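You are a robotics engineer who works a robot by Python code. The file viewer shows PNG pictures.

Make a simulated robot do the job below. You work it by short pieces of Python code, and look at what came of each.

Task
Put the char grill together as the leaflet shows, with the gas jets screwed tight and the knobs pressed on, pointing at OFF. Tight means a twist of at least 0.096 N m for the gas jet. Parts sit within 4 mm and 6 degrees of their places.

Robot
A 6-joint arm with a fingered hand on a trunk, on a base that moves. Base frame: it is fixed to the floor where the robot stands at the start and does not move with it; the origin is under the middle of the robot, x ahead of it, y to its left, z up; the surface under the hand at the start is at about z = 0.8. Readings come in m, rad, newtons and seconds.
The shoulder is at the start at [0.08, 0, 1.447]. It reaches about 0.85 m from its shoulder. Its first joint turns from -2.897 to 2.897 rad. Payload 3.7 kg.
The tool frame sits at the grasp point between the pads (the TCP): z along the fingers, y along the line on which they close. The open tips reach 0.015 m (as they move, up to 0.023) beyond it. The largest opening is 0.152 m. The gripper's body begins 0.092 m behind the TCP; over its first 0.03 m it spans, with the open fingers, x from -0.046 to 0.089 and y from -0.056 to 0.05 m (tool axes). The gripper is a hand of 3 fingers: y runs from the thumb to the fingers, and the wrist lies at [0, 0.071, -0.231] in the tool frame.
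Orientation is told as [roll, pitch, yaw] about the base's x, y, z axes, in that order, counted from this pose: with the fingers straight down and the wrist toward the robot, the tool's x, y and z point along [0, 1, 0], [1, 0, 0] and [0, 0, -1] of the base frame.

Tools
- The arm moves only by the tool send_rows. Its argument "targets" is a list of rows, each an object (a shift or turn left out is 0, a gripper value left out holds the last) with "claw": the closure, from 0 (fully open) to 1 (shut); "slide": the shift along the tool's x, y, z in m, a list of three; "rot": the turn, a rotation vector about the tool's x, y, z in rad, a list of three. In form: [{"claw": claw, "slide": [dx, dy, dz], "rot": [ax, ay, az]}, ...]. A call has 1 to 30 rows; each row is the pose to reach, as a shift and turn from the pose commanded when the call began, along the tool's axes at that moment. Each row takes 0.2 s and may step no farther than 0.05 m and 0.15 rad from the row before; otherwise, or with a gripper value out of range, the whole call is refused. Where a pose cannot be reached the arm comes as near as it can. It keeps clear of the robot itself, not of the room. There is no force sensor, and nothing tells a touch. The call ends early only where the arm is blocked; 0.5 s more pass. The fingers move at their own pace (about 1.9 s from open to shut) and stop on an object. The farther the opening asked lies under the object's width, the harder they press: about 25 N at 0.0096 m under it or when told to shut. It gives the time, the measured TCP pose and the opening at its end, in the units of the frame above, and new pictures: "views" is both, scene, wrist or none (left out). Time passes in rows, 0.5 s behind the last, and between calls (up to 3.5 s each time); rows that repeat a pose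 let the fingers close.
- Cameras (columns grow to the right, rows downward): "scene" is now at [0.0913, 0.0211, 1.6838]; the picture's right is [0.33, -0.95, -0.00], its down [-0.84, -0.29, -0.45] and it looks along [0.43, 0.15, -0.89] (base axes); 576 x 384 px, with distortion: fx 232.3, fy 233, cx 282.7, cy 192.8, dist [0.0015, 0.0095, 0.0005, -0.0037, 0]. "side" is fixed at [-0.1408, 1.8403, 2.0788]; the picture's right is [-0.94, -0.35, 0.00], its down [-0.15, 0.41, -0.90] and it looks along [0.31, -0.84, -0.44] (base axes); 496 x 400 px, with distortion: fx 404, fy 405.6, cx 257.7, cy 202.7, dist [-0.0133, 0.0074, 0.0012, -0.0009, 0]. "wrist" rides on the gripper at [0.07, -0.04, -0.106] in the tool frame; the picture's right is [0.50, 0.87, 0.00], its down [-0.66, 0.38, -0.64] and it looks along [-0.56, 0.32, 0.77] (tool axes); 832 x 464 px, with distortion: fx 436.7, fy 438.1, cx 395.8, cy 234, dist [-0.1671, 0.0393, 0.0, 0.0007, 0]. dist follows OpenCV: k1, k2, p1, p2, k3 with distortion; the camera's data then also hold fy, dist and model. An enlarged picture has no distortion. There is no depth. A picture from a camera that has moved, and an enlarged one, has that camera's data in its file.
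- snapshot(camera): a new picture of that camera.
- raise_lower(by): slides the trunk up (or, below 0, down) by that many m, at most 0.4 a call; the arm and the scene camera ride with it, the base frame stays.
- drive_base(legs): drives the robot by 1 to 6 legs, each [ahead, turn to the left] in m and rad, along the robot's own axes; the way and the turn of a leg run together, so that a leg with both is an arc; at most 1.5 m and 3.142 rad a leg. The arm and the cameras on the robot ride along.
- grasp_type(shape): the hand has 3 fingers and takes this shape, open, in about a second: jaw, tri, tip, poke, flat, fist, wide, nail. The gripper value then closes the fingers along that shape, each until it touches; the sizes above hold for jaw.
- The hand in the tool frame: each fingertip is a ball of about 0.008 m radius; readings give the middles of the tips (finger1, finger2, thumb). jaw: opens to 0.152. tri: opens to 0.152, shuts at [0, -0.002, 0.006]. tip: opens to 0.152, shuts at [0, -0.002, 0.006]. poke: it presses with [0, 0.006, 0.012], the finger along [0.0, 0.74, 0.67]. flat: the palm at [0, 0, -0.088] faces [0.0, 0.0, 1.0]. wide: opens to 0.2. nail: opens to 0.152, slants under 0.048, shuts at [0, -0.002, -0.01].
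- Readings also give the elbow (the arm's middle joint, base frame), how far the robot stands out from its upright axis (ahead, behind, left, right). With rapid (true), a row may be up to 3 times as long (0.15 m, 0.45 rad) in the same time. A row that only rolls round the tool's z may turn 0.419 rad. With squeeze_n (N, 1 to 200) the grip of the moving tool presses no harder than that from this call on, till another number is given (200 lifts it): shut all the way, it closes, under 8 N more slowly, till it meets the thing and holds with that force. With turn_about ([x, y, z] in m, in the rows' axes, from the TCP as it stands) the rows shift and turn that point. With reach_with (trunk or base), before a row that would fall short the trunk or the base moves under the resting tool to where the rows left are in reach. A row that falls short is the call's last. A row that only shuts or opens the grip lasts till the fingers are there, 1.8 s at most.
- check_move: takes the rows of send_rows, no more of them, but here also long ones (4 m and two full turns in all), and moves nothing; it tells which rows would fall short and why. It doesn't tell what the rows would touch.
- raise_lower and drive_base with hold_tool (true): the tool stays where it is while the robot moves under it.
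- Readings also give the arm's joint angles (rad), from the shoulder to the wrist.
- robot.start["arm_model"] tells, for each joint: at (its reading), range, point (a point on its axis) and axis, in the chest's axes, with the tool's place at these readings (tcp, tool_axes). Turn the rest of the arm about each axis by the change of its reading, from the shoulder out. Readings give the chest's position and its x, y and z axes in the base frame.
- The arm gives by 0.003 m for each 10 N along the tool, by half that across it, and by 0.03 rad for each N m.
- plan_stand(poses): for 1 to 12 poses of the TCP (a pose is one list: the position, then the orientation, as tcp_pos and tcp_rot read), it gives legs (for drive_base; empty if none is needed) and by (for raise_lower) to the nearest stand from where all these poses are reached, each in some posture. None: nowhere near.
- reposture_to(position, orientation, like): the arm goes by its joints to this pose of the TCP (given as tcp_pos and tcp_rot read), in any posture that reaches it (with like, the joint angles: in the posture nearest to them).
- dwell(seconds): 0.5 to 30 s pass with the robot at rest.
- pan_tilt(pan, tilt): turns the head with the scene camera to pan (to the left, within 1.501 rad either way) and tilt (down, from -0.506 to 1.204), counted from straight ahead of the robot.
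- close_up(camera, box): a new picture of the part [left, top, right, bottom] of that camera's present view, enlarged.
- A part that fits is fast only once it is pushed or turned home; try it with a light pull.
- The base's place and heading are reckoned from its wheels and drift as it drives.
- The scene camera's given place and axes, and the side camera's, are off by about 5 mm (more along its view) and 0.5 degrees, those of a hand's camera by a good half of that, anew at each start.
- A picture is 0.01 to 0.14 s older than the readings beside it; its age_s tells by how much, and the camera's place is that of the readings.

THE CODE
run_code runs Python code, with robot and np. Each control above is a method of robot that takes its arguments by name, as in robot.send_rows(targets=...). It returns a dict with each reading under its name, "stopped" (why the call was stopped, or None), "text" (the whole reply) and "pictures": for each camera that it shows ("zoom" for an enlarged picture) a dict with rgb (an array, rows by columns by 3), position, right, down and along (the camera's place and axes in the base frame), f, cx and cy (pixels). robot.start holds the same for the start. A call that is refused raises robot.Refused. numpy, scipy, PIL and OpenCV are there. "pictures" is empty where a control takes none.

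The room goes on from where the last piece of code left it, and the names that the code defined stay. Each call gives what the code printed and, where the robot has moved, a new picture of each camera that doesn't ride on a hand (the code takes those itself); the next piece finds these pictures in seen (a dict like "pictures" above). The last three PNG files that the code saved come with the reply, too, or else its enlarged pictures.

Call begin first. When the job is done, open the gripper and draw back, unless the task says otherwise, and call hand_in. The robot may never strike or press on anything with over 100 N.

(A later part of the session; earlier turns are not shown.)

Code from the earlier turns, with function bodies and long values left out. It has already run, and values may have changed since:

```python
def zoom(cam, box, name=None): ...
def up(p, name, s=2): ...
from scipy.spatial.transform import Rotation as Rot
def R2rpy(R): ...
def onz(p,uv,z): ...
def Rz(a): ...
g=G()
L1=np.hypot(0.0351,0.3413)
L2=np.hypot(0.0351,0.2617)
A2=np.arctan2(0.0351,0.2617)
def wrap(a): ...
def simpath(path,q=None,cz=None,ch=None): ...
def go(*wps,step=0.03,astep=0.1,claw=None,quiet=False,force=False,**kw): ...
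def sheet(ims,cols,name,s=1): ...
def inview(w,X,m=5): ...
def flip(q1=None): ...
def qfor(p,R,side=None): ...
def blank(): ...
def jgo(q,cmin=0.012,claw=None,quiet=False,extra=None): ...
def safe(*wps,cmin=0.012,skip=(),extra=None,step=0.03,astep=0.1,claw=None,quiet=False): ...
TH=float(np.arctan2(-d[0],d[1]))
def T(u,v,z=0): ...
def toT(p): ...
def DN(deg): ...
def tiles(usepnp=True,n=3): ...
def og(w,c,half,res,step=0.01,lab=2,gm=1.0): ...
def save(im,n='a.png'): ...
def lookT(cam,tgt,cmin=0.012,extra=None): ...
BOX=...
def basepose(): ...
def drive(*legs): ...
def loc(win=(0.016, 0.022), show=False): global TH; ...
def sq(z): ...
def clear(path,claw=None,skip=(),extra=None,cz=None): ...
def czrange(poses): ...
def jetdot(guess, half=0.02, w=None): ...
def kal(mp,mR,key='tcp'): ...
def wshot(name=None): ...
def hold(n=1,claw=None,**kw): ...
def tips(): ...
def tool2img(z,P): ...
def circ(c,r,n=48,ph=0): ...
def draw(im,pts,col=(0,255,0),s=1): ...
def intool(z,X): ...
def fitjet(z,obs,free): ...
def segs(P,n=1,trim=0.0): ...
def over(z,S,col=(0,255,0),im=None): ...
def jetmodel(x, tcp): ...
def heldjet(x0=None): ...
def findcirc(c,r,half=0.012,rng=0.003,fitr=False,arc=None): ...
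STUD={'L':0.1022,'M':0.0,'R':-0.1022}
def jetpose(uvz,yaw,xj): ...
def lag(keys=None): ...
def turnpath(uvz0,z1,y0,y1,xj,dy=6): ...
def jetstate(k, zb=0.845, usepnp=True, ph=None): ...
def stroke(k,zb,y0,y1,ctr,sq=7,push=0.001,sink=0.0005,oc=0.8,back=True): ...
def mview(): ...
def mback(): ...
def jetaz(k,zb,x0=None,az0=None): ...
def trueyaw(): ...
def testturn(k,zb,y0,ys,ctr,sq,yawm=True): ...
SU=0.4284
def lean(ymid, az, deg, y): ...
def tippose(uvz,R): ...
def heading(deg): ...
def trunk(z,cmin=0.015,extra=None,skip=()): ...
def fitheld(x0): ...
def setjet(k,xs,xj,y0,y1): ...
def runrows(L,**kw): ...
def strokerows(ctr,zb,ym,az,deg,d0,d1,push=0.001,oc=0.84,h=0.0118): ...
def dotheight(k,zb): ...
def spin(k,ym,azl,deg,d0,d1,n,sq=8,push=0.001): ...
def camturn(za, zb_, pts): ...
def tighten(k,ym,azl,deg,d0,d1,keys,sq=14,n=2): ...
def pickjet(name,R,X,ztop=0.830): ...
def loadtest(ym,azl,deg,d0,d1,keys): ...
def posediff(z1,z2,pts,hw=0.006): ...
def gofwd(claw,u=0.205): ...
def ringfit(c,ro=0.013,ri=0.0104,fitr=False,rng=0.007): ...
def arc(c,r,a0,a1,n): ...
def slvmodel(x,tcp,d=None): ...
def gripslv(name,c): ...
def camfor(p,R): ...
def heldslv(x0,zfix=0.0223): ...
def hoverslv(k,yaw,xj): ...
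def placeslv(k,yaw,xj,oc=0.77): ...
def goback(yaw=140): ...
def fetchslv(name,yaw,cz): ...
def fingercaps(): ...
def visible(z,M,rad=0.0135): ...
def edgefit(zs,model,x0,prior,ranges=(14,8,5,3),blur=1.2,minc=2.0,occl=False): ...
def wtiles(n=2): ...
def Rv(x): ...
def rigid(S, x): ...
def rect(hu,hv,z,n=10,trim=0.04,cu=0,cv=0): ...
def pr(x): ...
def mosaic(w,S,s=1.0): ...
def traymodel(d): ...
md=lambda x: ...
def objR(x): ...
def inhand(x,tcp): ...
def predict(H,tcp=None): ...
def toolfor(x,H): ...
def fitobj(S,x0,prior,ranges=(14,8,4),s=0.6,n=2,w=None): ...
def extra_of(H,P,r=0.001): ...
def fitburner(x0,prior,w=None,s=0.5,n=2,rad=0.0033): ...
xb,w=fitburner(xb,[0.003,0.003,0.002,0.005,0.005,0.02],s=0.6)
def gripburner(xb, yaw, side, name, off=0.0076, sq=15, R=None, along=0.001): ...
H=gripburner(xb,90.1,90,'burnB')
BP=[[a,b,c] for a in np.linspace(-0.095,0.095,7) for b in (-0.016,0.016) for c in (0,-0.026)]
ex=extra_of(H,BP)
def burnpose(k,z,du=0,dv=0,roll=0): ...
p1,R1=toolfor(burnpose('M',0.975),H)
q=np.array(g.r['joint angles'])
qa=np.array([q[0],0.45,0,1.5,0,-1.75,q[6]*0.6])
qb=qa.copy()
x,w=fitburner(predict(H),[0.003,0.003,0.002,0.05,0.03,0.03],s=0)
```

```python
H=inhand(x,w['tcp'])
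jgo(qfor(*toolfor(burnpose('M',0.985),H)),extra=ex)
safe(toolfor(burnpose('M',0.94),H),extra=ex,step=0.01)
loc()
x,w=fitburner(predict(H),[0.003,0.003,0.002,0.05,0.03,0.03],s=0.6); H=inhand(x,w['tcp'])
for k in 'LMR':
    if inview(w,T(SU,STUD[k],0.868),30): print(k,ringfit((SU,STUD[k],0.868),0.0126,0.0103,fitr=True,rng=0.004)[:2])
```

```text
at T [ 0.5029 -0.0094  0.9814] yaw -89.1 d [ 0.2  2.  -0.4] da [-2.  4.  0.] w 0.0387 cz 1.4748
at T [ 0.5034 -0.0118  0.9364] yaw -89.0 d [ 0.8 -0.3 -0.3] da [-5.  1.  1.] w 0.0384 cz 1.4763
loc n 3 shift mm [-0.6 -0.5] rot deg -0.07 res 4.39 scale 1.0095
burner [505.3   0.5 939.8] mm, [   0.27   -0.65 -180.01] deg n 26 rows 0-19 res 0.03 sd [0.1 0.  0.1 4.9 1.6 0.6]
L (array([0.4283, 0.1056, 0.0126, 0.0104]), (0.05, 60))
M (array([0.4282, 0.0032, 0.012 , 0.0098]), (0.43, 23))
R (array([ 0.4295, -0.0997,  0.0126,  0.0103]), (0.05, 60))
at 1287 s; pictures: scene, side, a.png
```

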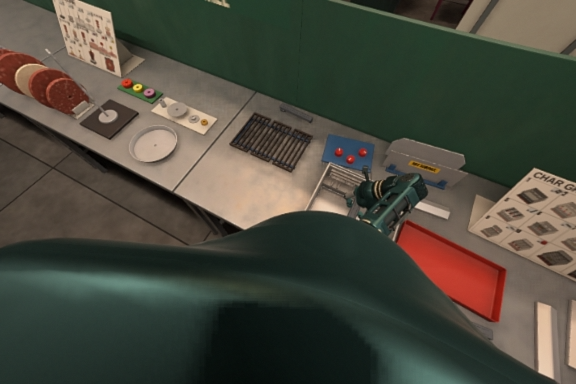

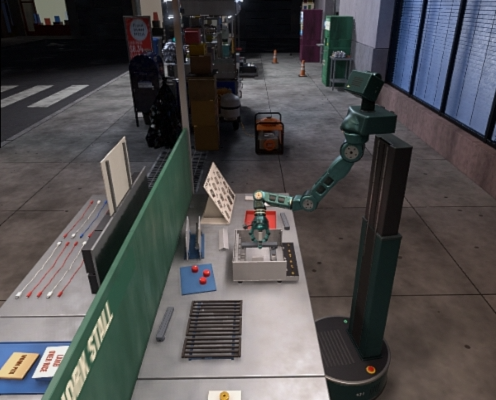

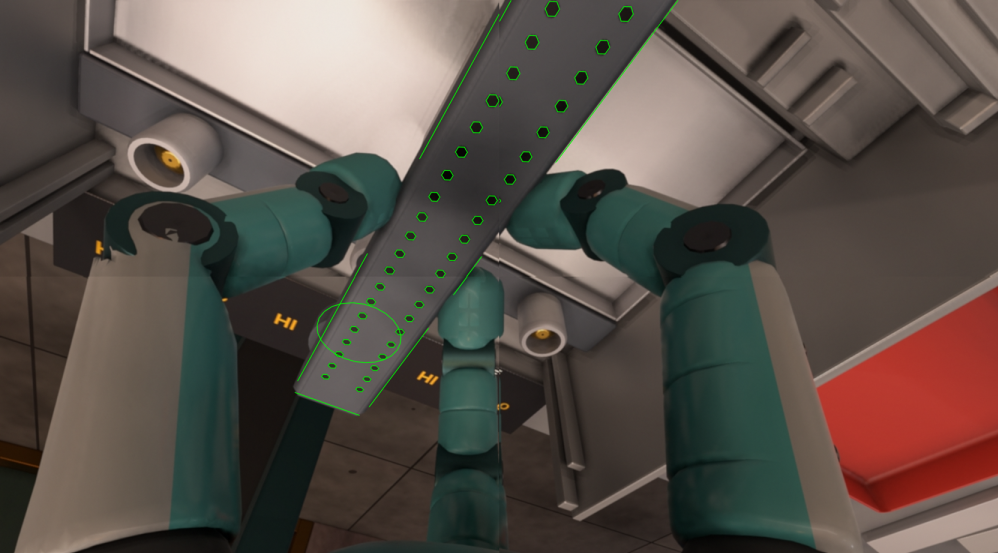

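```python
def reframe(du,dv,dth=0,about=(0.43,0)):
    # the body is seen shifted by (du,dv) at 'about' and turned by dth: move my axes onto it
    global TH
    P=T(about[0]+du,about[1]+dv,0); TH=TH+np.radians(dth); g.O=P-Rz(TH)@np.array([about[0],about[1],0])
SLV={'L':(0.4280,0.1029),'M':(0.4276,0.0002),'R':(0.4288,-0.1022)}
reframe(0.0005,0.0026,0.1)
def burnpose(k,z,roll=0,du=0,dv=0):
    x=np.r_[0,0,z,np.radians(roll),0,np.pi]; d=Rv(x[3:6])@[0.0766,0,-0.021]
    x[:2]=np.array(SLV[k])-d[:2]+[du,dv]; return x
def lowerburner(k,H,zs,roll=0,du=0,dv=0,step=0.002):
    for zz in zs:
        go(toolfor(burnpose(k,zz,roll,du,dv),H),step=step,astep=0.02)
        x,w=fitburner(predict(H),[0.003,0.003,0.002,0.05,0.03,0.03],s=0)
        H2=inhand(x,w['tcp']); ch=np.degrees(Rot.from_matrix(H[1].T@H2[1]).as_rotvec()); print('   in-hand change',((H2[0]-H[0])*1000).round(1),ch.round(1))
        if abs(ch[1])>1.5 or g.dp[2]>0.003: break
    return x,w
x,w=lowerburner('M',H,[0.90],step=0.005); H=inhand(x,w['tcp']); g.free=False
x,w=lowerburner('M',H,[0.892,0.888,0.885,0.883],step=0.0015)
save(zoom('side',[228,222,300,290])['rgb'],'b.png'); save(w['rgb'])
```

```text
at T [ 0.5027 -0.0121  0.8977] yaw -88.9 d [ 0.3 -0.9  0.9] da [-3.  0.  2.] w 0.0384 cz 1.4763
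burner [504.2  -0.4 900.2] mm, [  -0.19   -0.21 -180.02] deg n 26 rows 0-19 res 0.03 sd [0.1 0.  0.1 4.9 1.6 0.6]
   in-hand change [-0.   0.1  0.1] [-0.2 -0.2 -0. ]
at T [ 0.5019 -0.0125  0.8898] yaw -88.9 d [-0.4 -1.3  0.8] da [1. 4. 1.] w 0.0384 cz 1.4763
burner [504.   -0.8 892.8] mm, [  0.03  -0.5  180.18] deg n 26 rows 0-19 res 0.03 sd [0.1 0.  0.1 5.  1.6 0.6]
   in-hand change [ 0.1 -0.  -0. ] [ 0.1 -0.3  0.1]
at T [ 0.5028 -0.0112  0.886 ] yaw -89.0 d [ 0.5 -0.   1. ] da [ 5. -1. -1.] w 0.0385 cz 1.4763
burner [504.8  -0.3 888.6] mm, [ -0.01  -0.27 179.91] deg n 26 rows 0-19 res 0.03 sd [0.1 0.  0.1 5.  1.6 0.6]
   in-hand change [ 0.1 -0.1 -0. ] [ 0.2 -0.4 -0.1]
at T [ 0.5024 -0.0112  0.8826] yaw -89.0 d [ 0.  -0.1  0.6] da [ 5. -1. -1.] w 0.0385 cz 1.4763
burner [503.9   0.1 885.9] mm, [  0.12  -0.05 179.83] deg n 26 rows 0-19 res 0.03 sd [0.1 0.  0.1 5.  1.6 0.6]
   in-hand change [ 0.1 -0.1 -0.2] [ 0.4 -0.1 -0.1]
at T [ 0.5022 -0.0113  0.8823] yaw -88.9 d [-0.1 -0.1  2.3] da [ 5. -5.  1.] w 0.0389 cz 1.4763
burner [503.7   0.  885.9] mm, [  0.09   0.12 179.87] deg n 26 rows 0-19 res 0.03 sd [0.1 0.  0.1 5.  1.6 0.6]
   in-hand change [ 0.1 -0.1 -0.4] [ 0.4 -0.1 -0.1]
at 1294 s; pictures: scene, side, b.png, a.png
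```

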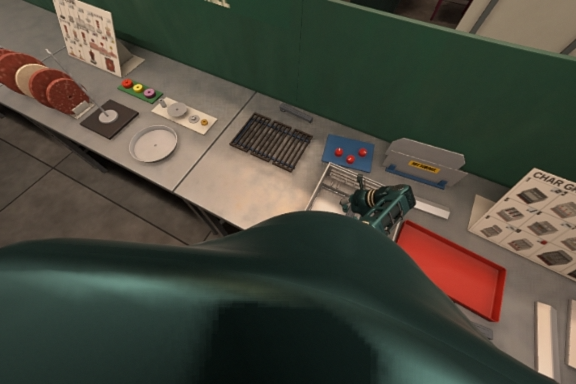

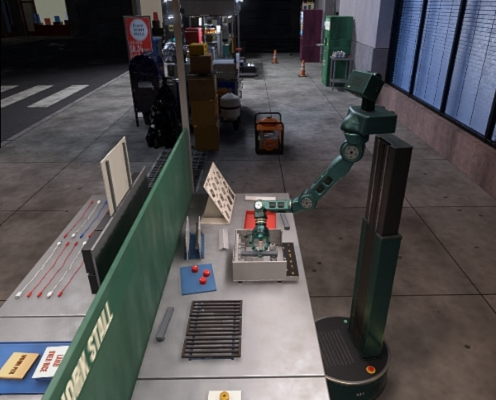

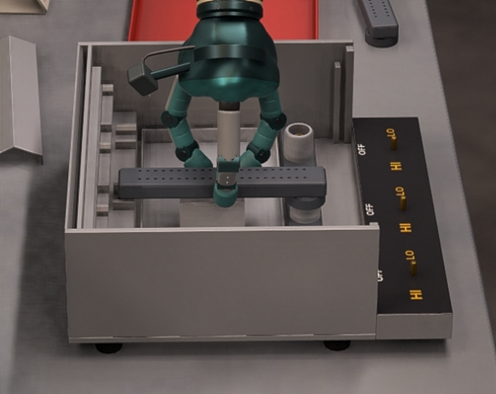

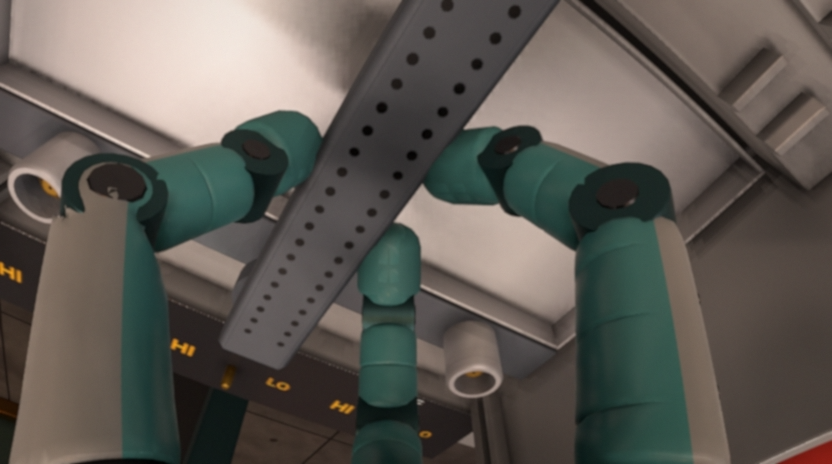

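```python
go((g.p+[0,0,0.002],None),quiet=True); hold(4,0.6); g.free=True
go((g.p+[0,0,0.05],None),step=0.008,quiet=True)
x,w=fitburner(burnpose('M',0.886),[0.003,0.003,0.002,0.05,0.03,0.03],s=0)
BOX['bM']=([0.41,-0.016,0.8],[0.60,0.016,0.886])
safe((T(0.48,0,1.0),DN(-120)),quiet=True,claw=0.0,cmin=0.005)
up(zoom('scene',[440,280,576,384]) if False else zoom('side',[240,195,310,245]),'a.png',1)
```

```text
burner [504.4   0.2 885.6] mm, [  0.45  -0.02 179.91] deg n 25 rows 0-18 res 0.03 sd [0.1 0.  0.2 6.8 2.4 0.7]
at 1300 s; pictures: scene, side, a.png
```

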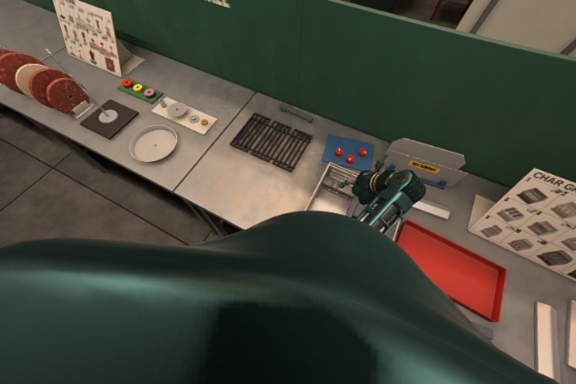

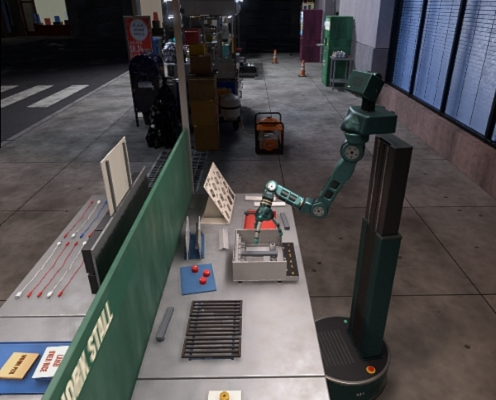

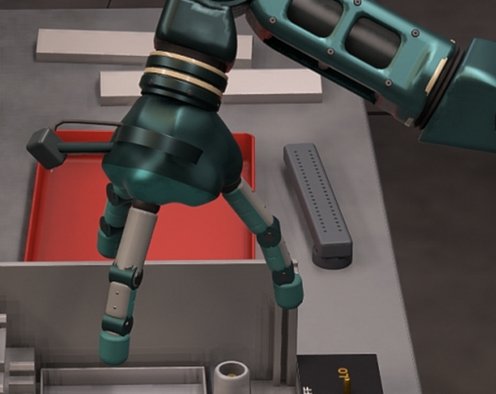

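```python
BOX['redtray']=([0.385,-0.60,0.8],[0.61,-0.19,0.84]); BOX['burnC']=([0.30,-0.58,0.8],[0.37,-0.37,0.83])
lookT((0.33,-0.40,1.15),(0.36,-0.47,0.81))
C1=tiles(False,3); c1_=(C1,(0.37,-0.47,0.828),(0.09,0.16),0.0004); save(og(*c1_,step=0.005,lab=4)); print(toT(C1['position']))
```

```text
at T [ 0.3446 -0.4335  1.021 ] yaw 179.6 d [ 1.  -0.9 -0.3] da [5. 0. 3.] w 0.152 cz 1.4768
[ 0.3281 -0.4014  1.1474]
at 1304 s; pictures: scene, side, a.png
```

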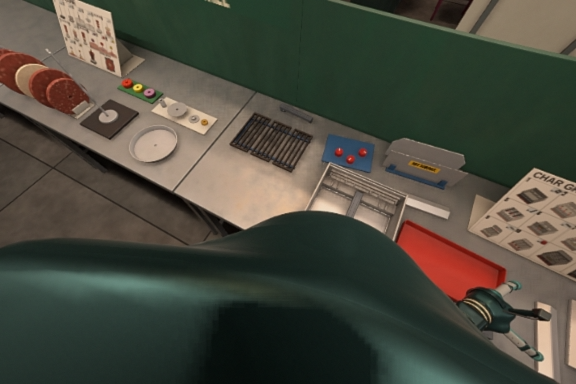

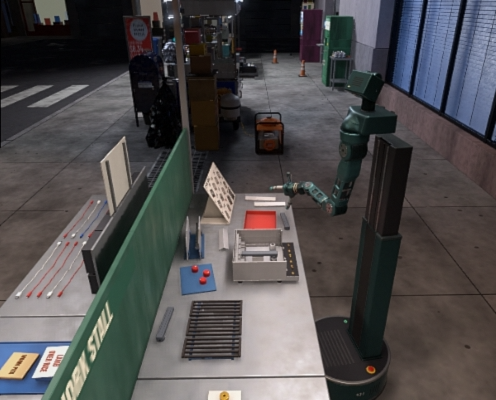

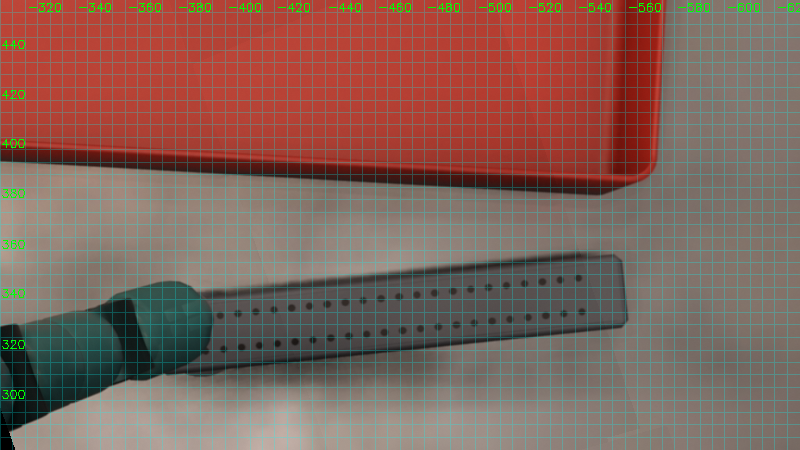

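```python
BOX['redtray']=([0.3915,-0.57,0.8],[0.62,-0.19,0.834])
xb=np.r_[0.3341,-0.4664,0.828,0,0,np.radians(96)]
xb,_=fitburner(xb,[0.003,0.003,0.001,0.005,0.005,0.02],w=C1,s=0)
RB=lean(186,6,5,186)
print(czrange([(T(0.327,-0.467,z_),RB) for z_ in (0.826,0.87)]))
jgo(qfor(T(0.325,-0.44,1.02),RB),claw=0.62,quiet=True); trunk(1.37)
safe((T(0.327,-0.467,0.97),RB),quiet=True); blank()
```

```text
burner [ 334.2 -467.1  826.5] mm, [-0.03  0.05 95.96] deg n 40 rows 2-21 res 0.02 sd [0.  0.  0.3 4.5 2.8 0.4]
[(1.1, 0.1), (1.11, 0.12), (1.12, 0.13), (1.13, 0.15), (1.14, 0.17), (1.15, 0.18), (1.16, 0.2), (1.17, 0.22), (1.18, 0.24), (1.19, 0.26), (1.2, 0.28), (1.21, 0.3), (1.22, 0.33), (1.23, 0.35), (1.24, 0.38), (1.25, 0.34), (1.26, 0.29), (1.27, 0.21), (1.28, 0.11)]
chest 1.3701 tcp [ 0.3247 -0.4391  0.9137]
at 1310 s; pictures: scene, side, a.png
```

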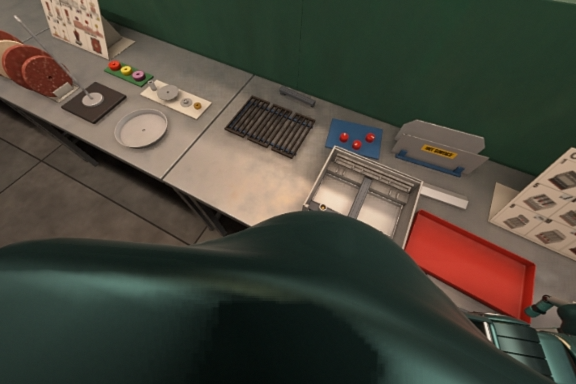

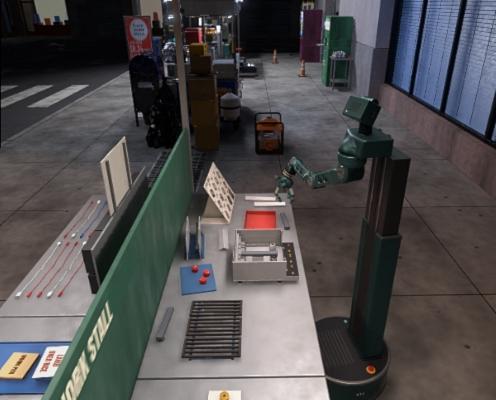

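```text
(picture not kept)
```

```python
trunk(1.275); safe((T(0.327,-0.467,0.90),RB),quiet=True); trunk(1.255)
xb,w=fitburner(xb,[0.003,0.003,0.002,0.005,0.005,0.02],s=0)
H=gripburner(xb,186,186,'burnC',R=RB)
```

```text
chest 1.2745 tcp [ 0.3268 -0.467   0.8769]
chest 1.2557 tcp [ 0.327  -0.4668  0.8794]
burner [ 332.2 -466.8  828.1] mm, [ 0.13 -0.02 96.14] deg n 23 rows 0-18 res 0.03 sd [0.1 0.1 0.2 4.3 2.3 0.9]
at T [ 0.3254 -0.4661  0.8255] yaw -174.2 d [ 0.3  0.5 -0.8] da [-1. -0. -4.] w 0.0574 cz 1.2557
tips [[20.5, 12.4, 4.0], [-18.4, 9.9, 6.6], [-0.1, -31.2, 6.9]] circle c [ 2.1 -5.6] r 25.7 w 35.9
burner [ 335.2 -467.2  828. ] mm, [ 0.25 -0.11 95.27] deg n 26 rows 0-19 res 0.03 sd [0.1 0.1 0.1 4.5 1.5 0.7]
tips [[16.3, 9.0, 2.3], [-14.6, 8.1, 5.6], [0.7, -32.3, 6.3]] circle c [ 1.4 -9. ] r 23.4 w 36.9
burner [ 338.4 -467.8  859.3] mm, [ 5.74 -1.15 95.09] deg n 25 rows 0-18 res 0.04 sd [0.1 0.1 0.1 4.8 1.7 0.8]
at 1320 s; pictures: scene, side, a.png
```

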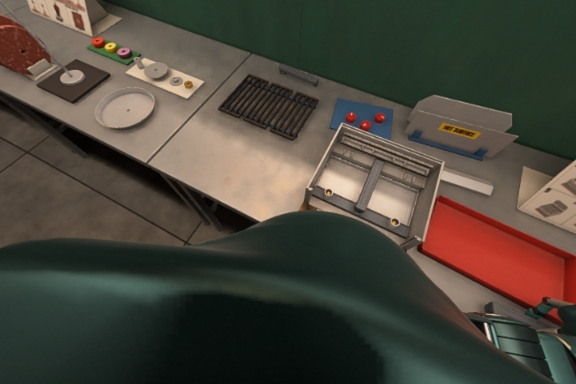

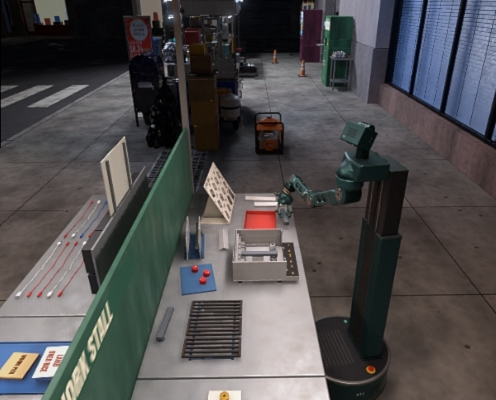

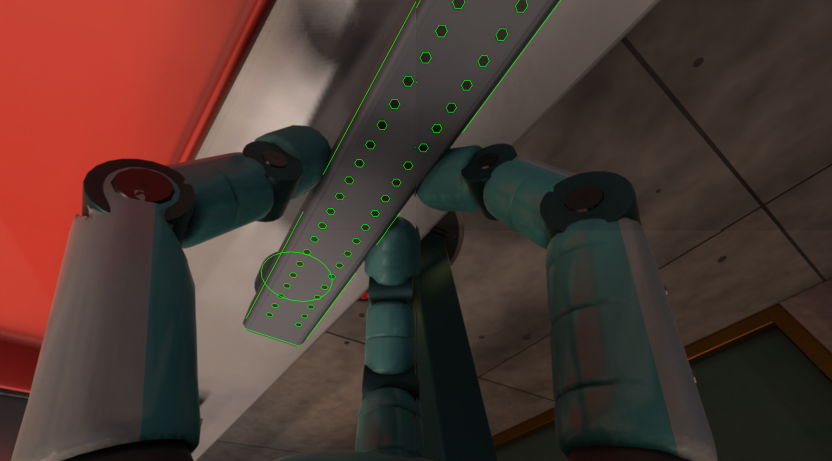

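```python
ex=extra_of(H,BP)
trunk(1.476)
safe(toolfor(np.r_[0.45,-0.20,1.03,0,0,np.radians(140)],H),extra=ex,quiet=True)
safe(toolfor(np.r_[0.50,-0.06,1.0,np.radians(4),0,np.radians(165)],H),extra=ex,quiet=True)
safe(toolfor(np.r_[0.505,-0.08,0.95,np.radians(5),0,np.radians(180)],H),extra=ex,cmin=0.008)
x,w=fitburner(predict(H),[0.003,0.003,0.002,0.05,0.03,0.03],s=0.6); H=inhand(x,w['tcp']); print(tips())
for k in 'R':
    if inview(w,T(SU,STUD[k],0.868),30): print(k,ringfit((SU,STUD[k],0.868),0.0126,0.0103,fitr=True,rng=0.004)[:2])
xm,_=fitburner(burnpose('M',0.886),[0.003,0.003,0.002,0.05,0.03,0.03],w=w,s=0)
```

```text
chest 1.4753 tcp [ 0.3263 -0.4663  1.0748]
at T [ 0.5007 -0.0931  0.9471] yaw -89.2 d [-1.6 -0.2  0.4] da [5. 3. 0.] w 0.0365 cz 1.4753
burner [504.7 -80.3 949.9] mm, [   4.66   -1.34 -180.55] deg n 25 rows 0-18 res 0.03 sd [0.1 0.1 0.1 4.9 1.7 0.8]
tips [[16.3, 9.0, 2.3], [-14.6, 8.1, 5.6], [0.7, -32.3, 6.3]] circle c [ 1.4 -9. ] r 23.4 w 36.5
R (array([ 0.4275, -0.0951,  0.0092,  0.0091]), (0.41, 14))
burner [505.5   0.5 885.1] mm, [  0.28   0.38 179.74] deg n 16 rows 2-10 res 0.02 sd [0.3 0.2 0.7 7.5 5.8 1.8]
at 1330 s; pictures: scene, side, a.png
```

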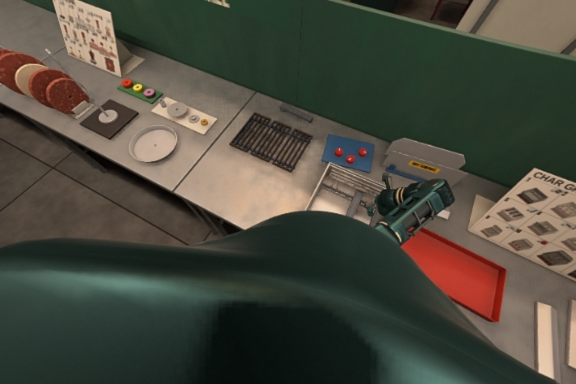

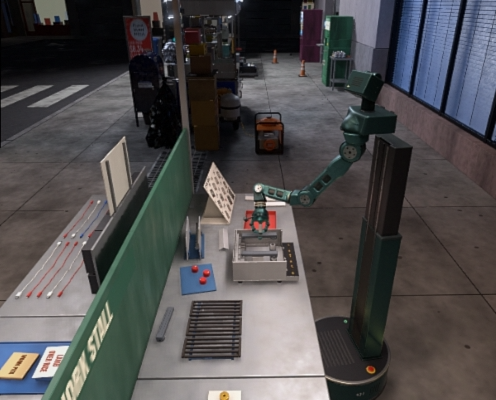

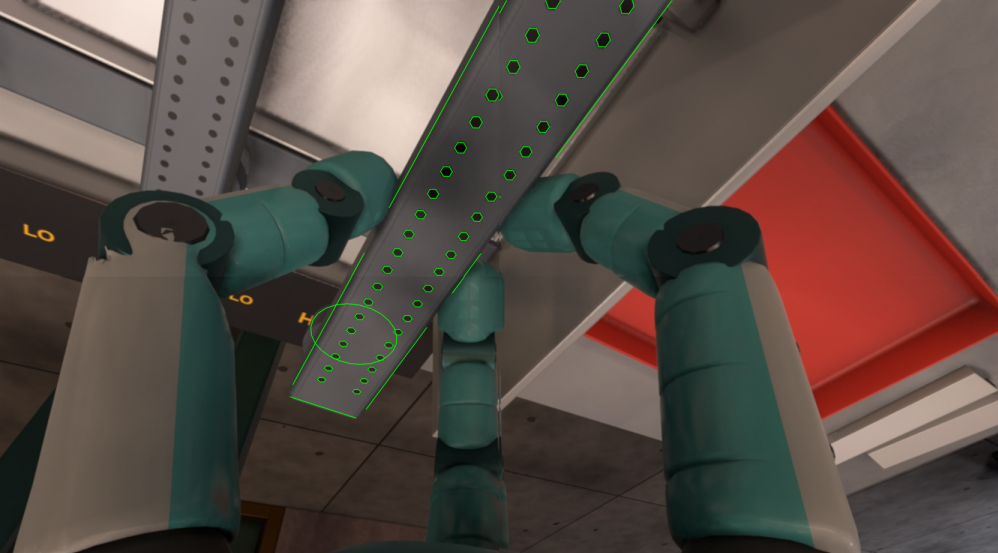

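```python
safe(toolfor(np.r_[0.505,-0.012,0.94,np.radians(5),0,np.pi],H),extra=ex,cmin=0.008,quiet=True)
w=wshot(); xr,q,i1=ringfit((SU,STUD['R'],0.868),0.0126,0.0103,fitr=True,rng=0.004); print(xr*1000,q)
if q[0]<0.2 and q[1]>40:
    SLV['R']=(xr[0],xr[1])
    print(clear([toolfor(burnpose('R',0.887,5),H)],0.85,skip=('jR','ledge1')),clear([toolfor(burnpose('R',0.887,5,dv=0.004),H)],0.66,skip=('jR','ledge1')))
    safe(toolfor(burnpose('R',0.935,5),H),extra=ex,cmin=0.003,quiet=True,step=0.02)
    x,w=lowerburner('R',H,[0.902],5,step=0.005); H=inhand(x,w['tcp']); g.free=False
    x,w=lowerburner('R',H,[0.893,0.889,0.886],5,step=0.0015)
sheet([w['rgb'],zoom('side',[228,222,300,290])['rgb']],2,'a.png',0.8)
```

```text
[ 428.9201 -103.768    12.6187   10.2975] (0.02, 46)
(0.0045, 'wallR', (0, 14)) (0.0039, 'wallR', (0, 14))
at T [ 0.501  -0.1154  0.8989] yaw -88.8 d [-1.6 -0.7 -0.2] da [-1.  1. -1.] w 0.0365 cz 1.4753
burner [ 505.3 -102.2  902. ] mm, [  5.05   0.   179.87] deg n 25 rows 0-18 res 0.04 sd [0.1 0.1 0.1 5.  1.7 0.8]
   in-hand change [0.  0.  0.1] [ 0.   0.  -0.1]
at T [ 0.5024 -0.1165  0.8904] yaw -88.8 d [-0.2 -1.8  0.3] da [-1.  1. -3.] w 0.0373 cz 1.4753
burner [ 505.5 -102.8  893.3] mm, [  5.5    0.71 179.78] deg n 25 rows 0-18 res 0.03 sd [0.1 0.1 0.2 4.9 1.7 0.8]
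   in-hand change [-0.2 -0.1 -0.2] [ 0.4  0.9 -0.1]
at T [ 0.5032 -0.1149  0.886 ] yaw -88.7 d [ 0.7 -0.2 -0.1] da [-1.  1. -2.] w 0.0372 cz 1.4753
burner [ 505.2 -102.1  889. ] mm, [  5.37   0.44 179.99] deg n 25 rows 0-18 res 0.04 sd [0.1 0.1 0.2 4.9 1.7 0.8]
   in-hand change [-0.1 -0.1 -0.1] [0.3 0.6 0.1]
at T [ 0.5033 -0.1144  0.8849] yaw -88.7 d [0.7 0.3 1.8] da [-1.  1. -2.] w 0.0373 cz 1.4753
burner [ 505.9 -101.8  887.3] mm, [  5.19  -0.15 180.  ] deg n 25 rows 0-18 res 0.04 sd [0.1 0.1 0.1 5.  1.7 0.8]
   in-hand change [-0.  -0.  -0.1] [0.1 0.  0.1]
at 1338 s; pictures: scene, side, a.png
```

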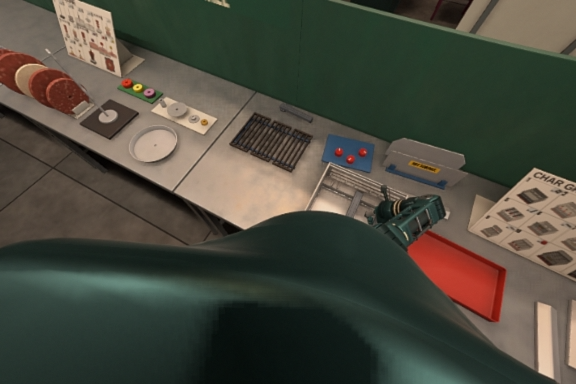

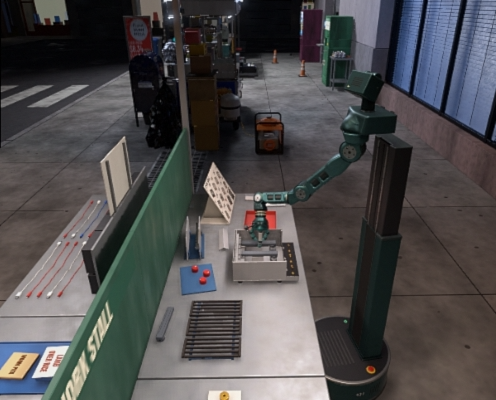

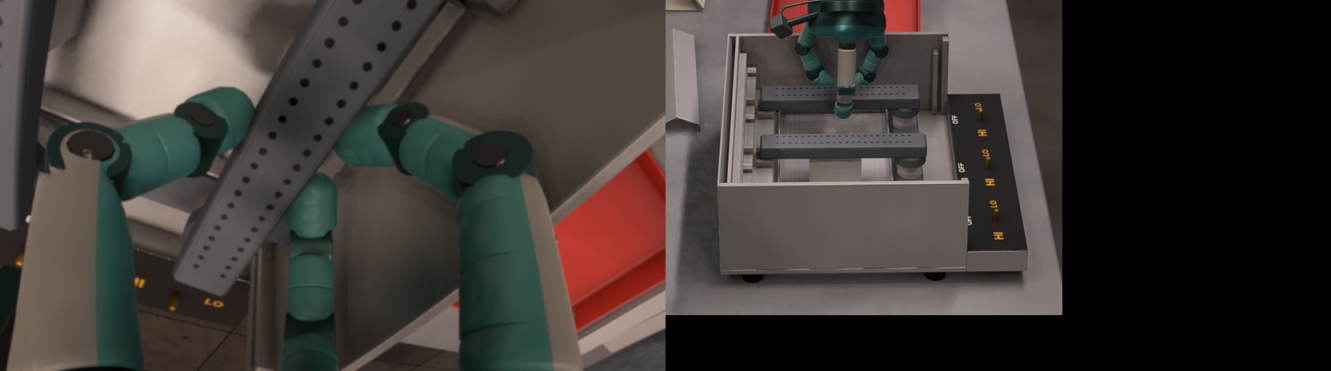

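```python
def releaseburner(k,s):
    p=g.p+[0,0,0.001]+Rz(TH)@[0,0.004*s,0]
    runrows([(g.p+[0,0,0.001],g.R,1.0),((g.p+[0,0,0.001]+p)/2,g.R,0.65),(p,g.R,0.65),(p,g.R,0.65),(p,g.R,0.65)]); g.free=True; print(tips())
    go((g.p+[0,0,0.02],None),step=0.005,quiet=True); go((g.p+[0,0,0.03]+Rz(TH)@[0,0.01*s,0],None),step=0.008,quiet=True)
    x,w=fitburner(burnpose(k,0.886),[0.003,0.003,0.002,0.05,0.03,0.03],s=0.5)
    BOX['b'+k]=([0.41,STUD[k]-0.016,0.8],[0.60,STUD[k]+0.016,0.886])
releaseburner('R',1)
```

```text
tips [[31.8, 17.8, 6.1], [-33.0, 19.6, 6.6], [0.5, -37.1, 6.3]] circle c [-1.1  0.2] r 37.3 w 58.6
burner [ 504.1 -101.6  885.6] mm, [ -0.    -0.06 179.44] deg n 26 rows 0-19 res 0.03 sd [0.  0.1 0.1 6.2 2.  0.8]
at 1342 s; pictures: scene, side, a.png
```

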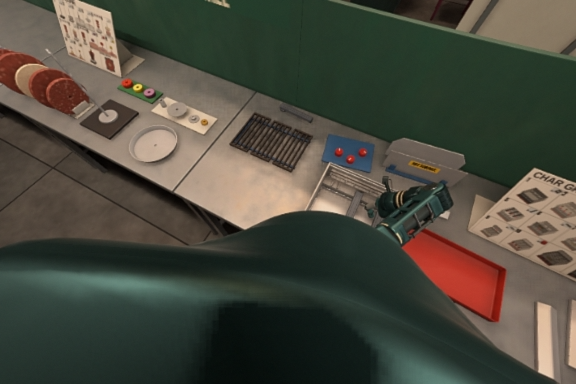

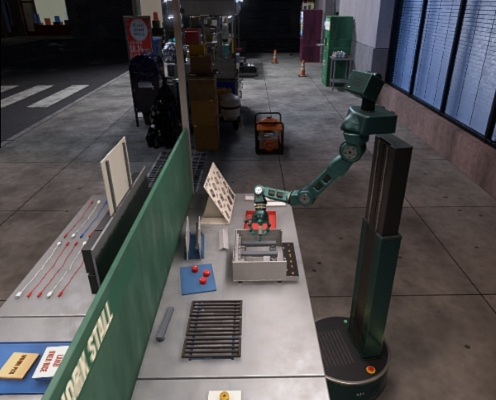

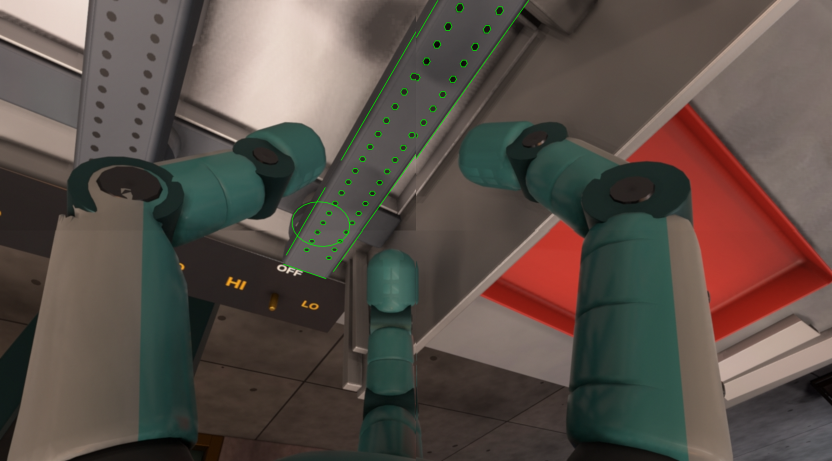

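```python
safe((T(0.50,-0.06,0.97),DN(-110)),cmin=0.004,quiet=True); safe((T(0.50,0.0,1.08),DN(-135)),claw=0.0,quiet=True)
def driveto(u,v,hd,back=False):
    b,h=basepose(); d=np.array([u,v])-b; L=np.linalg.norm(d); a=np.degrees(np.arctan2(d[1],d[0]))
    if back: a+=180; L=-L
    t=wrap(np.radians(a-h))
    if abs(t)>0.015: drive([0,t])
    drive([L,0]); t=wrap(np.radians(hd-basepose()[1]))
    if abs(t)>0.02: drive([0,t])
print(toT(onz(seen['scene'],(216,240),0.0)),toT(onz(seen['scene'],(190,222),0.4)))
driveto(0.20,0.33,12)
lookT((0.80,0.42,1.13),(0.90,0.45,0.81))
A1=tiles(False,3); a1_=(A1,(0.88,0.47,0.828),(0.12,0.2),0.0005); save(og(*a1_,step=0.01,lab=2)); print(toT(A1['position']))
```

```text
[0.2726 0.745  0.    ] [0.2453 0.789  0.4   ]
base (array([-0.0007,  0.0406]), np.float64(56.04546494261651)) stopped None [] tcp [0.3758 0.3762 1.08  ]
base (array([0.1953, 0.3299]), np.float64(55.30061980894645)) stopped None [] tcp [0.5724 0.6589 1.0803]
base (array([0.1959, 0.3265]), np.float64(12.386080953647784)) stopped None [] tcp [0.6961 0.3149 1.0793]
at T [0.8445 0.4342 1.0049] yaw -78.7 d [-0.5 -0.8 -0.3] da [-3. -4.  1.] w 0.1513 cz 1.4761
[0.8004 0.4179 1.1271]
at 1359 s; pictures: scene, side, a.png
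```

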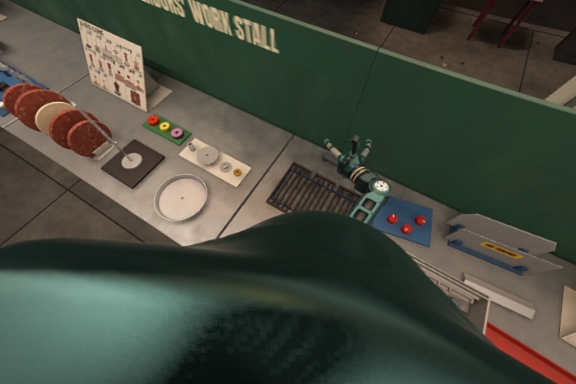

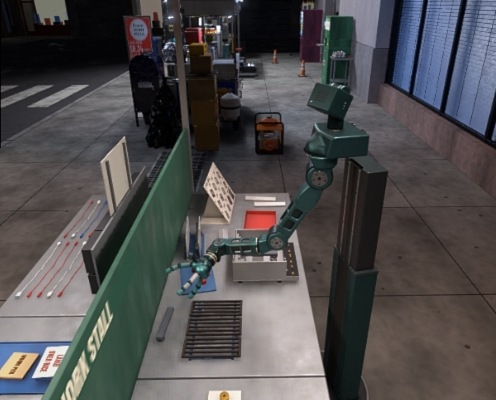

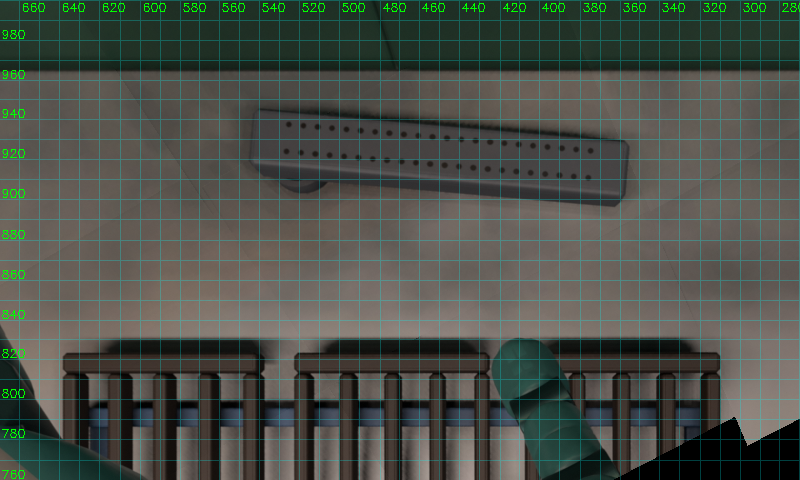

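```python
xb=np.r_[0.9245,0.4505,0.828,0,0,np.radians(85.1)]
xb,_=fitburner(xb,[0.003,0.003,0.001,0.005,0.005,0.02],w=A1,s=0)
BOX['wall']=([0.978,-3,0],[1.1,3,1.45]); BOX['burnA']=([0.90,0.355,0.8],[0.948,0.546,0.83]); BOX['grates']=([0.58,0.31,0.8],[0.825,0.64,0.835])
RB=lean(115.1,175.1,9,115.1); pg=T(0.9245+0.0076,0.4500,0.8207)-RB@[0,0,0.006]
print(czrange([(pg+[0,0,z_],RB) for z_ in (0,0.05)]), clear([(pg,RB)],0.6,skip=('burnA','table'),cz=1.25))
jgo(qfor(T(0.62,0.45,1.08),DN(-125)),claw=0.6,quiet=True)
flip(-0.75)
jgo(qfor(T(0.80,0.45,1.05),RB)); blank()
```

```text
burner [924.9 450.8 826.8] mm, [-0.12 -0.04 85.01] deg n 43 rows 0-21 res 0.03 sd [0.1 0.  0.1 3.9 2.1 0.9]
[] (0.006, 'wall', (0, 14))
Traceback (most recent call last):
  File "code135", line 7, in <module>
    jgo(qfor(T(0.62,0.45,1.08),DN(-125)),claw=0.6,quiet=True)
        ~~~~^^^^^^^^^^^^^^^^^^^^^^^^^^^^
  File "code30", line 5, in qfor
    c,C=chest(); so=[s for s in aik(C.T@(np.array(p)-c),C.T@R) if s[2]==(1,-1)]
                                ~~~^^^^^^^^^^^^^^^^^^^^^^^^^^^
  File "code9", line 15, in aik
    q2=a1-A1;q4=b+A1+A2
       ~~^~~
TypeError: unsupported operand type(s) for -: 'float' and 'dict'
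at 1359 s; pictures: none, as the robot has not moved
```

```python
VA1=A1; A1=np.arctan2(0.0351,0.3413); print(L1,L2,A1,A2)
print(czrange([(pg+[0,0,z_],RB) for z_ in (0,0.05)]), clear([(pg,RB)],0.6,skip=('burnA','table'),cz=1.25))
jgo(qfor(T(0.62,0.45,1.08),DN(-125)),claw=0.6,quiet=True)
flip(-0.75)
jgo(qfor(T(0.80,0.45,1.05),RB)); blank()
```

```text
0.343100131157072 0.26404336765008884 0.10248178854065165 0.13332736616258434
[] (0.006, 'wall', (0, 14))
at T [0.4632 0.747  1.0977] yaw -159.4 d [ 0.3 -0.7  0.4] da [-4.  2.  2.] w 0.0606 cz 1.4761
at T [0.7975 0.4483 1.0504] yaw 114.7 d [-2.5 -1.8  0.4] da [ 1. -1. -2.] w 0.0606 cz 1.4761
at 1386 s; pictures: scene, side, a.png
```

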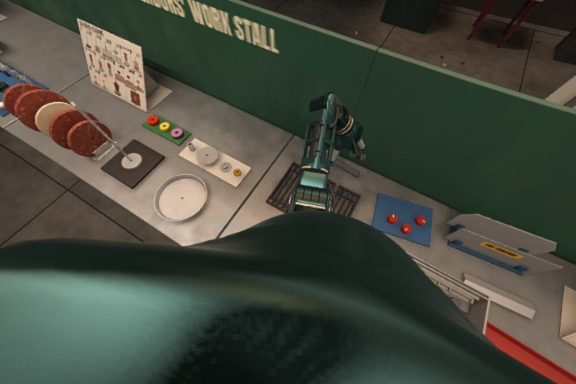

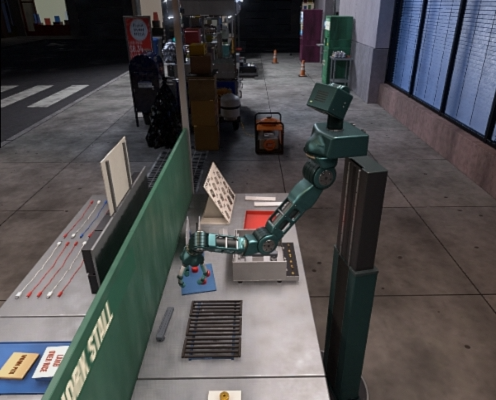

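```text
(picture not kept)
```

```python
driveto(0.226,0.358,16)
cr=czrange([(pg+[0,0,z_],RB) for z_ in (0,0.05)]); print(cr)
safe((T(0.86,0.45,1.05),RB),quiet=True); trunk(1.36)
safe((T(0.89,0.45,1.02),RB),quiet=True); trunk(cr[-3][0])
safe((pg+[0,0,0.05],RB),cmin=0.004,step=0.015)
xb,w=fitburner(xb,[0.004,0.004,0.002,0.005,0.005,0.02],s=0.6)
```

```text
base (array([0.1955, 0.3304]), np.float64(45.674928850748614)) stopped None [] tcp [0.6343 0.7604 1.0509]
base (array([0.2283, 0.3593]), np.float64(45.78952040977479)) stopped None [] tcp [0.6668 0.7934 1.0483]
base (array([0.2289, 0.3599]), np.float64(14.849799472710332)) stopped None [] tcp [0.8213 0.5067 1.0491]
[(1.1, 0.32), (1.11, 0.33), (1.12, 0.34), (1.13, 0.36), (1.14, 0.38), (1.15, 0.39), (1.16, 0.41), (1.17, 0.41), (1.18, 0.38), (1.19, 0.34), (1.2, 0.3), (1.21, 0.24), (1.22, 0.17), (1.23, 0.07)]
chest 1.3628 tcp [0.8604 0.4502 0.9363]
chest 1.2074 tcp [0.8914 0.4505 0.8673]
at T [0.9316 0.4489 0.8764] yaw 114.9 d [ 0.4 -1.2 -0.2] da [-0.  4.  1.] w 0.0606 cz 1.2074
burner [925.1 450.5 828.6] mm, [-0.19 -0.03 84.92] deg n 21 rows 0-18 res 0.03 sd [0.1 0.1 0.2 4.  2.2 0.9]
at 1400 s; pictures: scene, side, a.png
```

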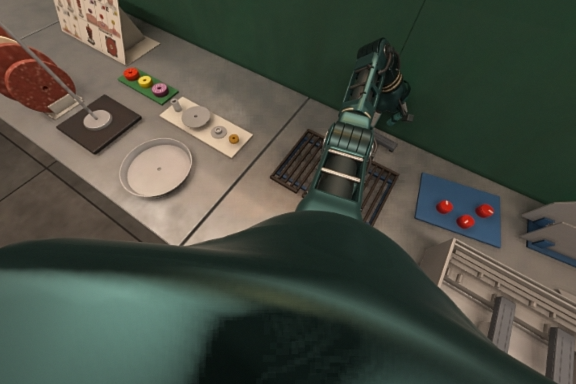

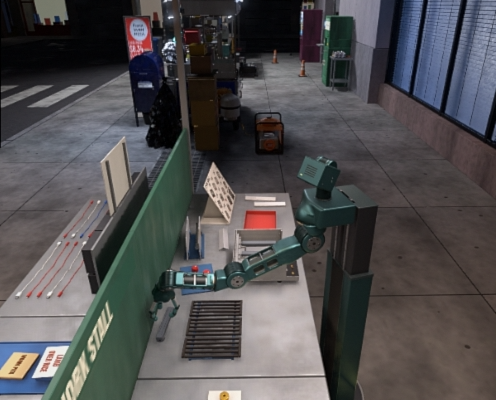

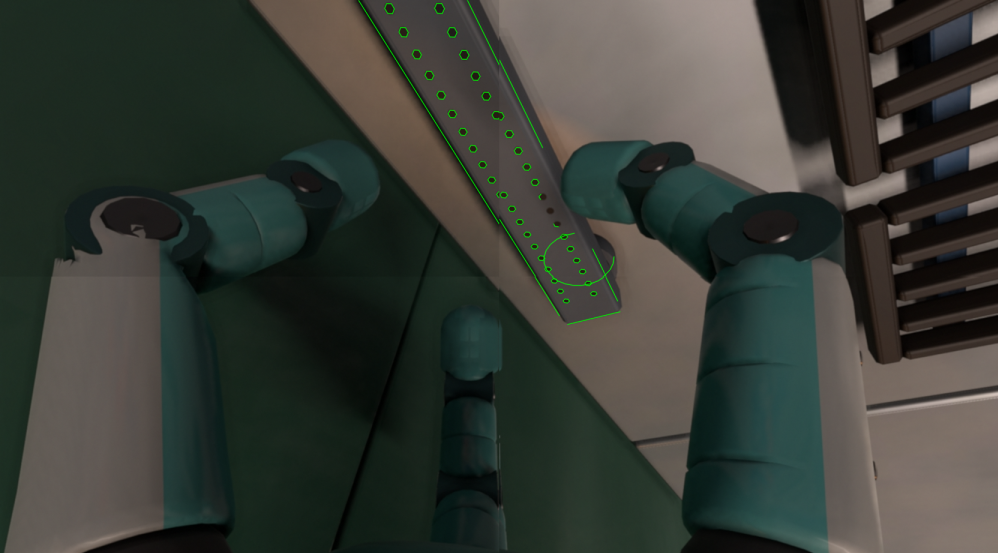

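```python
xb2=xb.copy(); xb2[2]+=0.001
H=gripburner(xb2,115,-5,'burnA',R=RB,off=0.0072)
```

```text
at T [0.931  0.4504 0.8262] yaw 114.9 d [-0.4 -0.6 -1.9] da [-1.  1.  2.] w 0.0606 cz 1.2074
tips [[29.4, 16.5, 6.3], [-16.6, 10.7, 8.0], [-0.6, -23.0, 6.1]] circle c [7.9 1.7] r 26.1 w 31.8
burner [930.4 448.6 822.5] mm, [-0.13 -7.69 89.71] deg n 11 rows 1-19 res 0.17 sd [ 0.2  0.1  0.3 20.   3.9  2.3]
tips [[32.0, 19.3, 7.2], [-5.9, 3.8, 3.8], [0.4, -10.4, -0.1]] circle c [15.8  4.9] r 21.7 w 27.0
burner [925.1 445.3 854.9] mm, [ 35.2  -10.26  86.67] deg n 6 rows 0-17 res 0.02 sd [ 0.2  0.1  0.4 44.   6.2  3.7]
at 1407 s; pictures: scene, side, a.png
```

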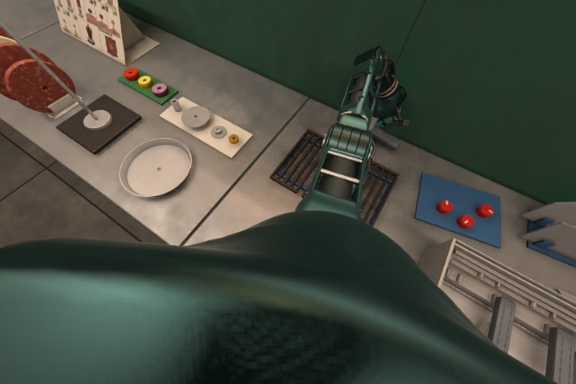

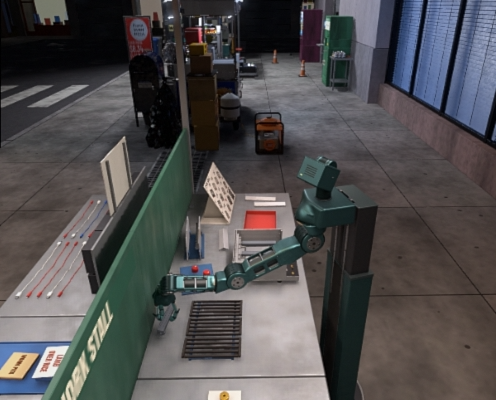

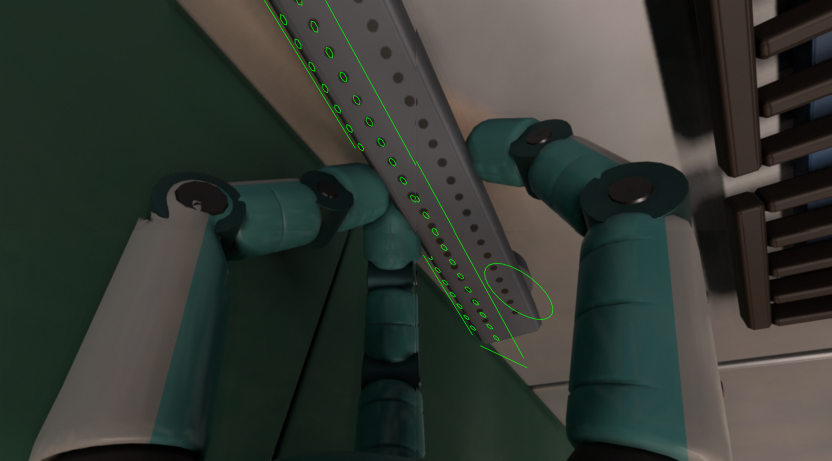

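```python
def refit(x0,w,offs,rolls=(0,8,16)):
    import io,contextlib
    best=None
    for d in offs:
        for ro in rolls:
            x=np.array(x0,float); x[:3]+=Rv(x[3:6])@d; x[3]=np.radians(ro); f=io.StringIO()
            with contextlib.redirect_stdout(f): x2,_=fitburner(x,[0.004,0.004,0.004,0.15,0.05,0.05],w=w,s=0)
            t=f.getvalue()
            if ' n ' in t:
                n=int(t.split(' n ')[1].split()[0])
                if best is None or n>best[0]: best=(n,x2,t)
    print(best[2]); return best[1]
w=wtiles(); x0=np.r_[toT(g.p)+[-0.018,0.002,0.002],0,0,np.radians(85)]
x=refit(x0,w,[[0,0,0],[0,0.004,0],[0,-0.004,0]],(6,15))
x,w=fitburner(x,[0.004,0.004,0.004,0.15,0.05,0.05],w=w,s=0.6); print(tips())
```

```text
burner [914.5 452.9 856.5] mm, [-8.45 -3.9  83.64] deg n 23 rows 1-18 res 0.03 sd [0.1 0.1 0.1 5.4 2.  1. ]

burner [914.5 452.9 856.5] mm, [-8.62 -3.91 83.65] deg n 23 rows 1-18 res 0.03 sd [0.1 0.1 0.1 5.4 2.  1. ]
tips [[32.0, 19.3, 7.2], [-5.9, 3.8, 3.8], [0.4, -10.4, -0.1]] circle c [15.8  4.9] r 21.7 w 27.0
at 1407 s; pictures: a.png
```

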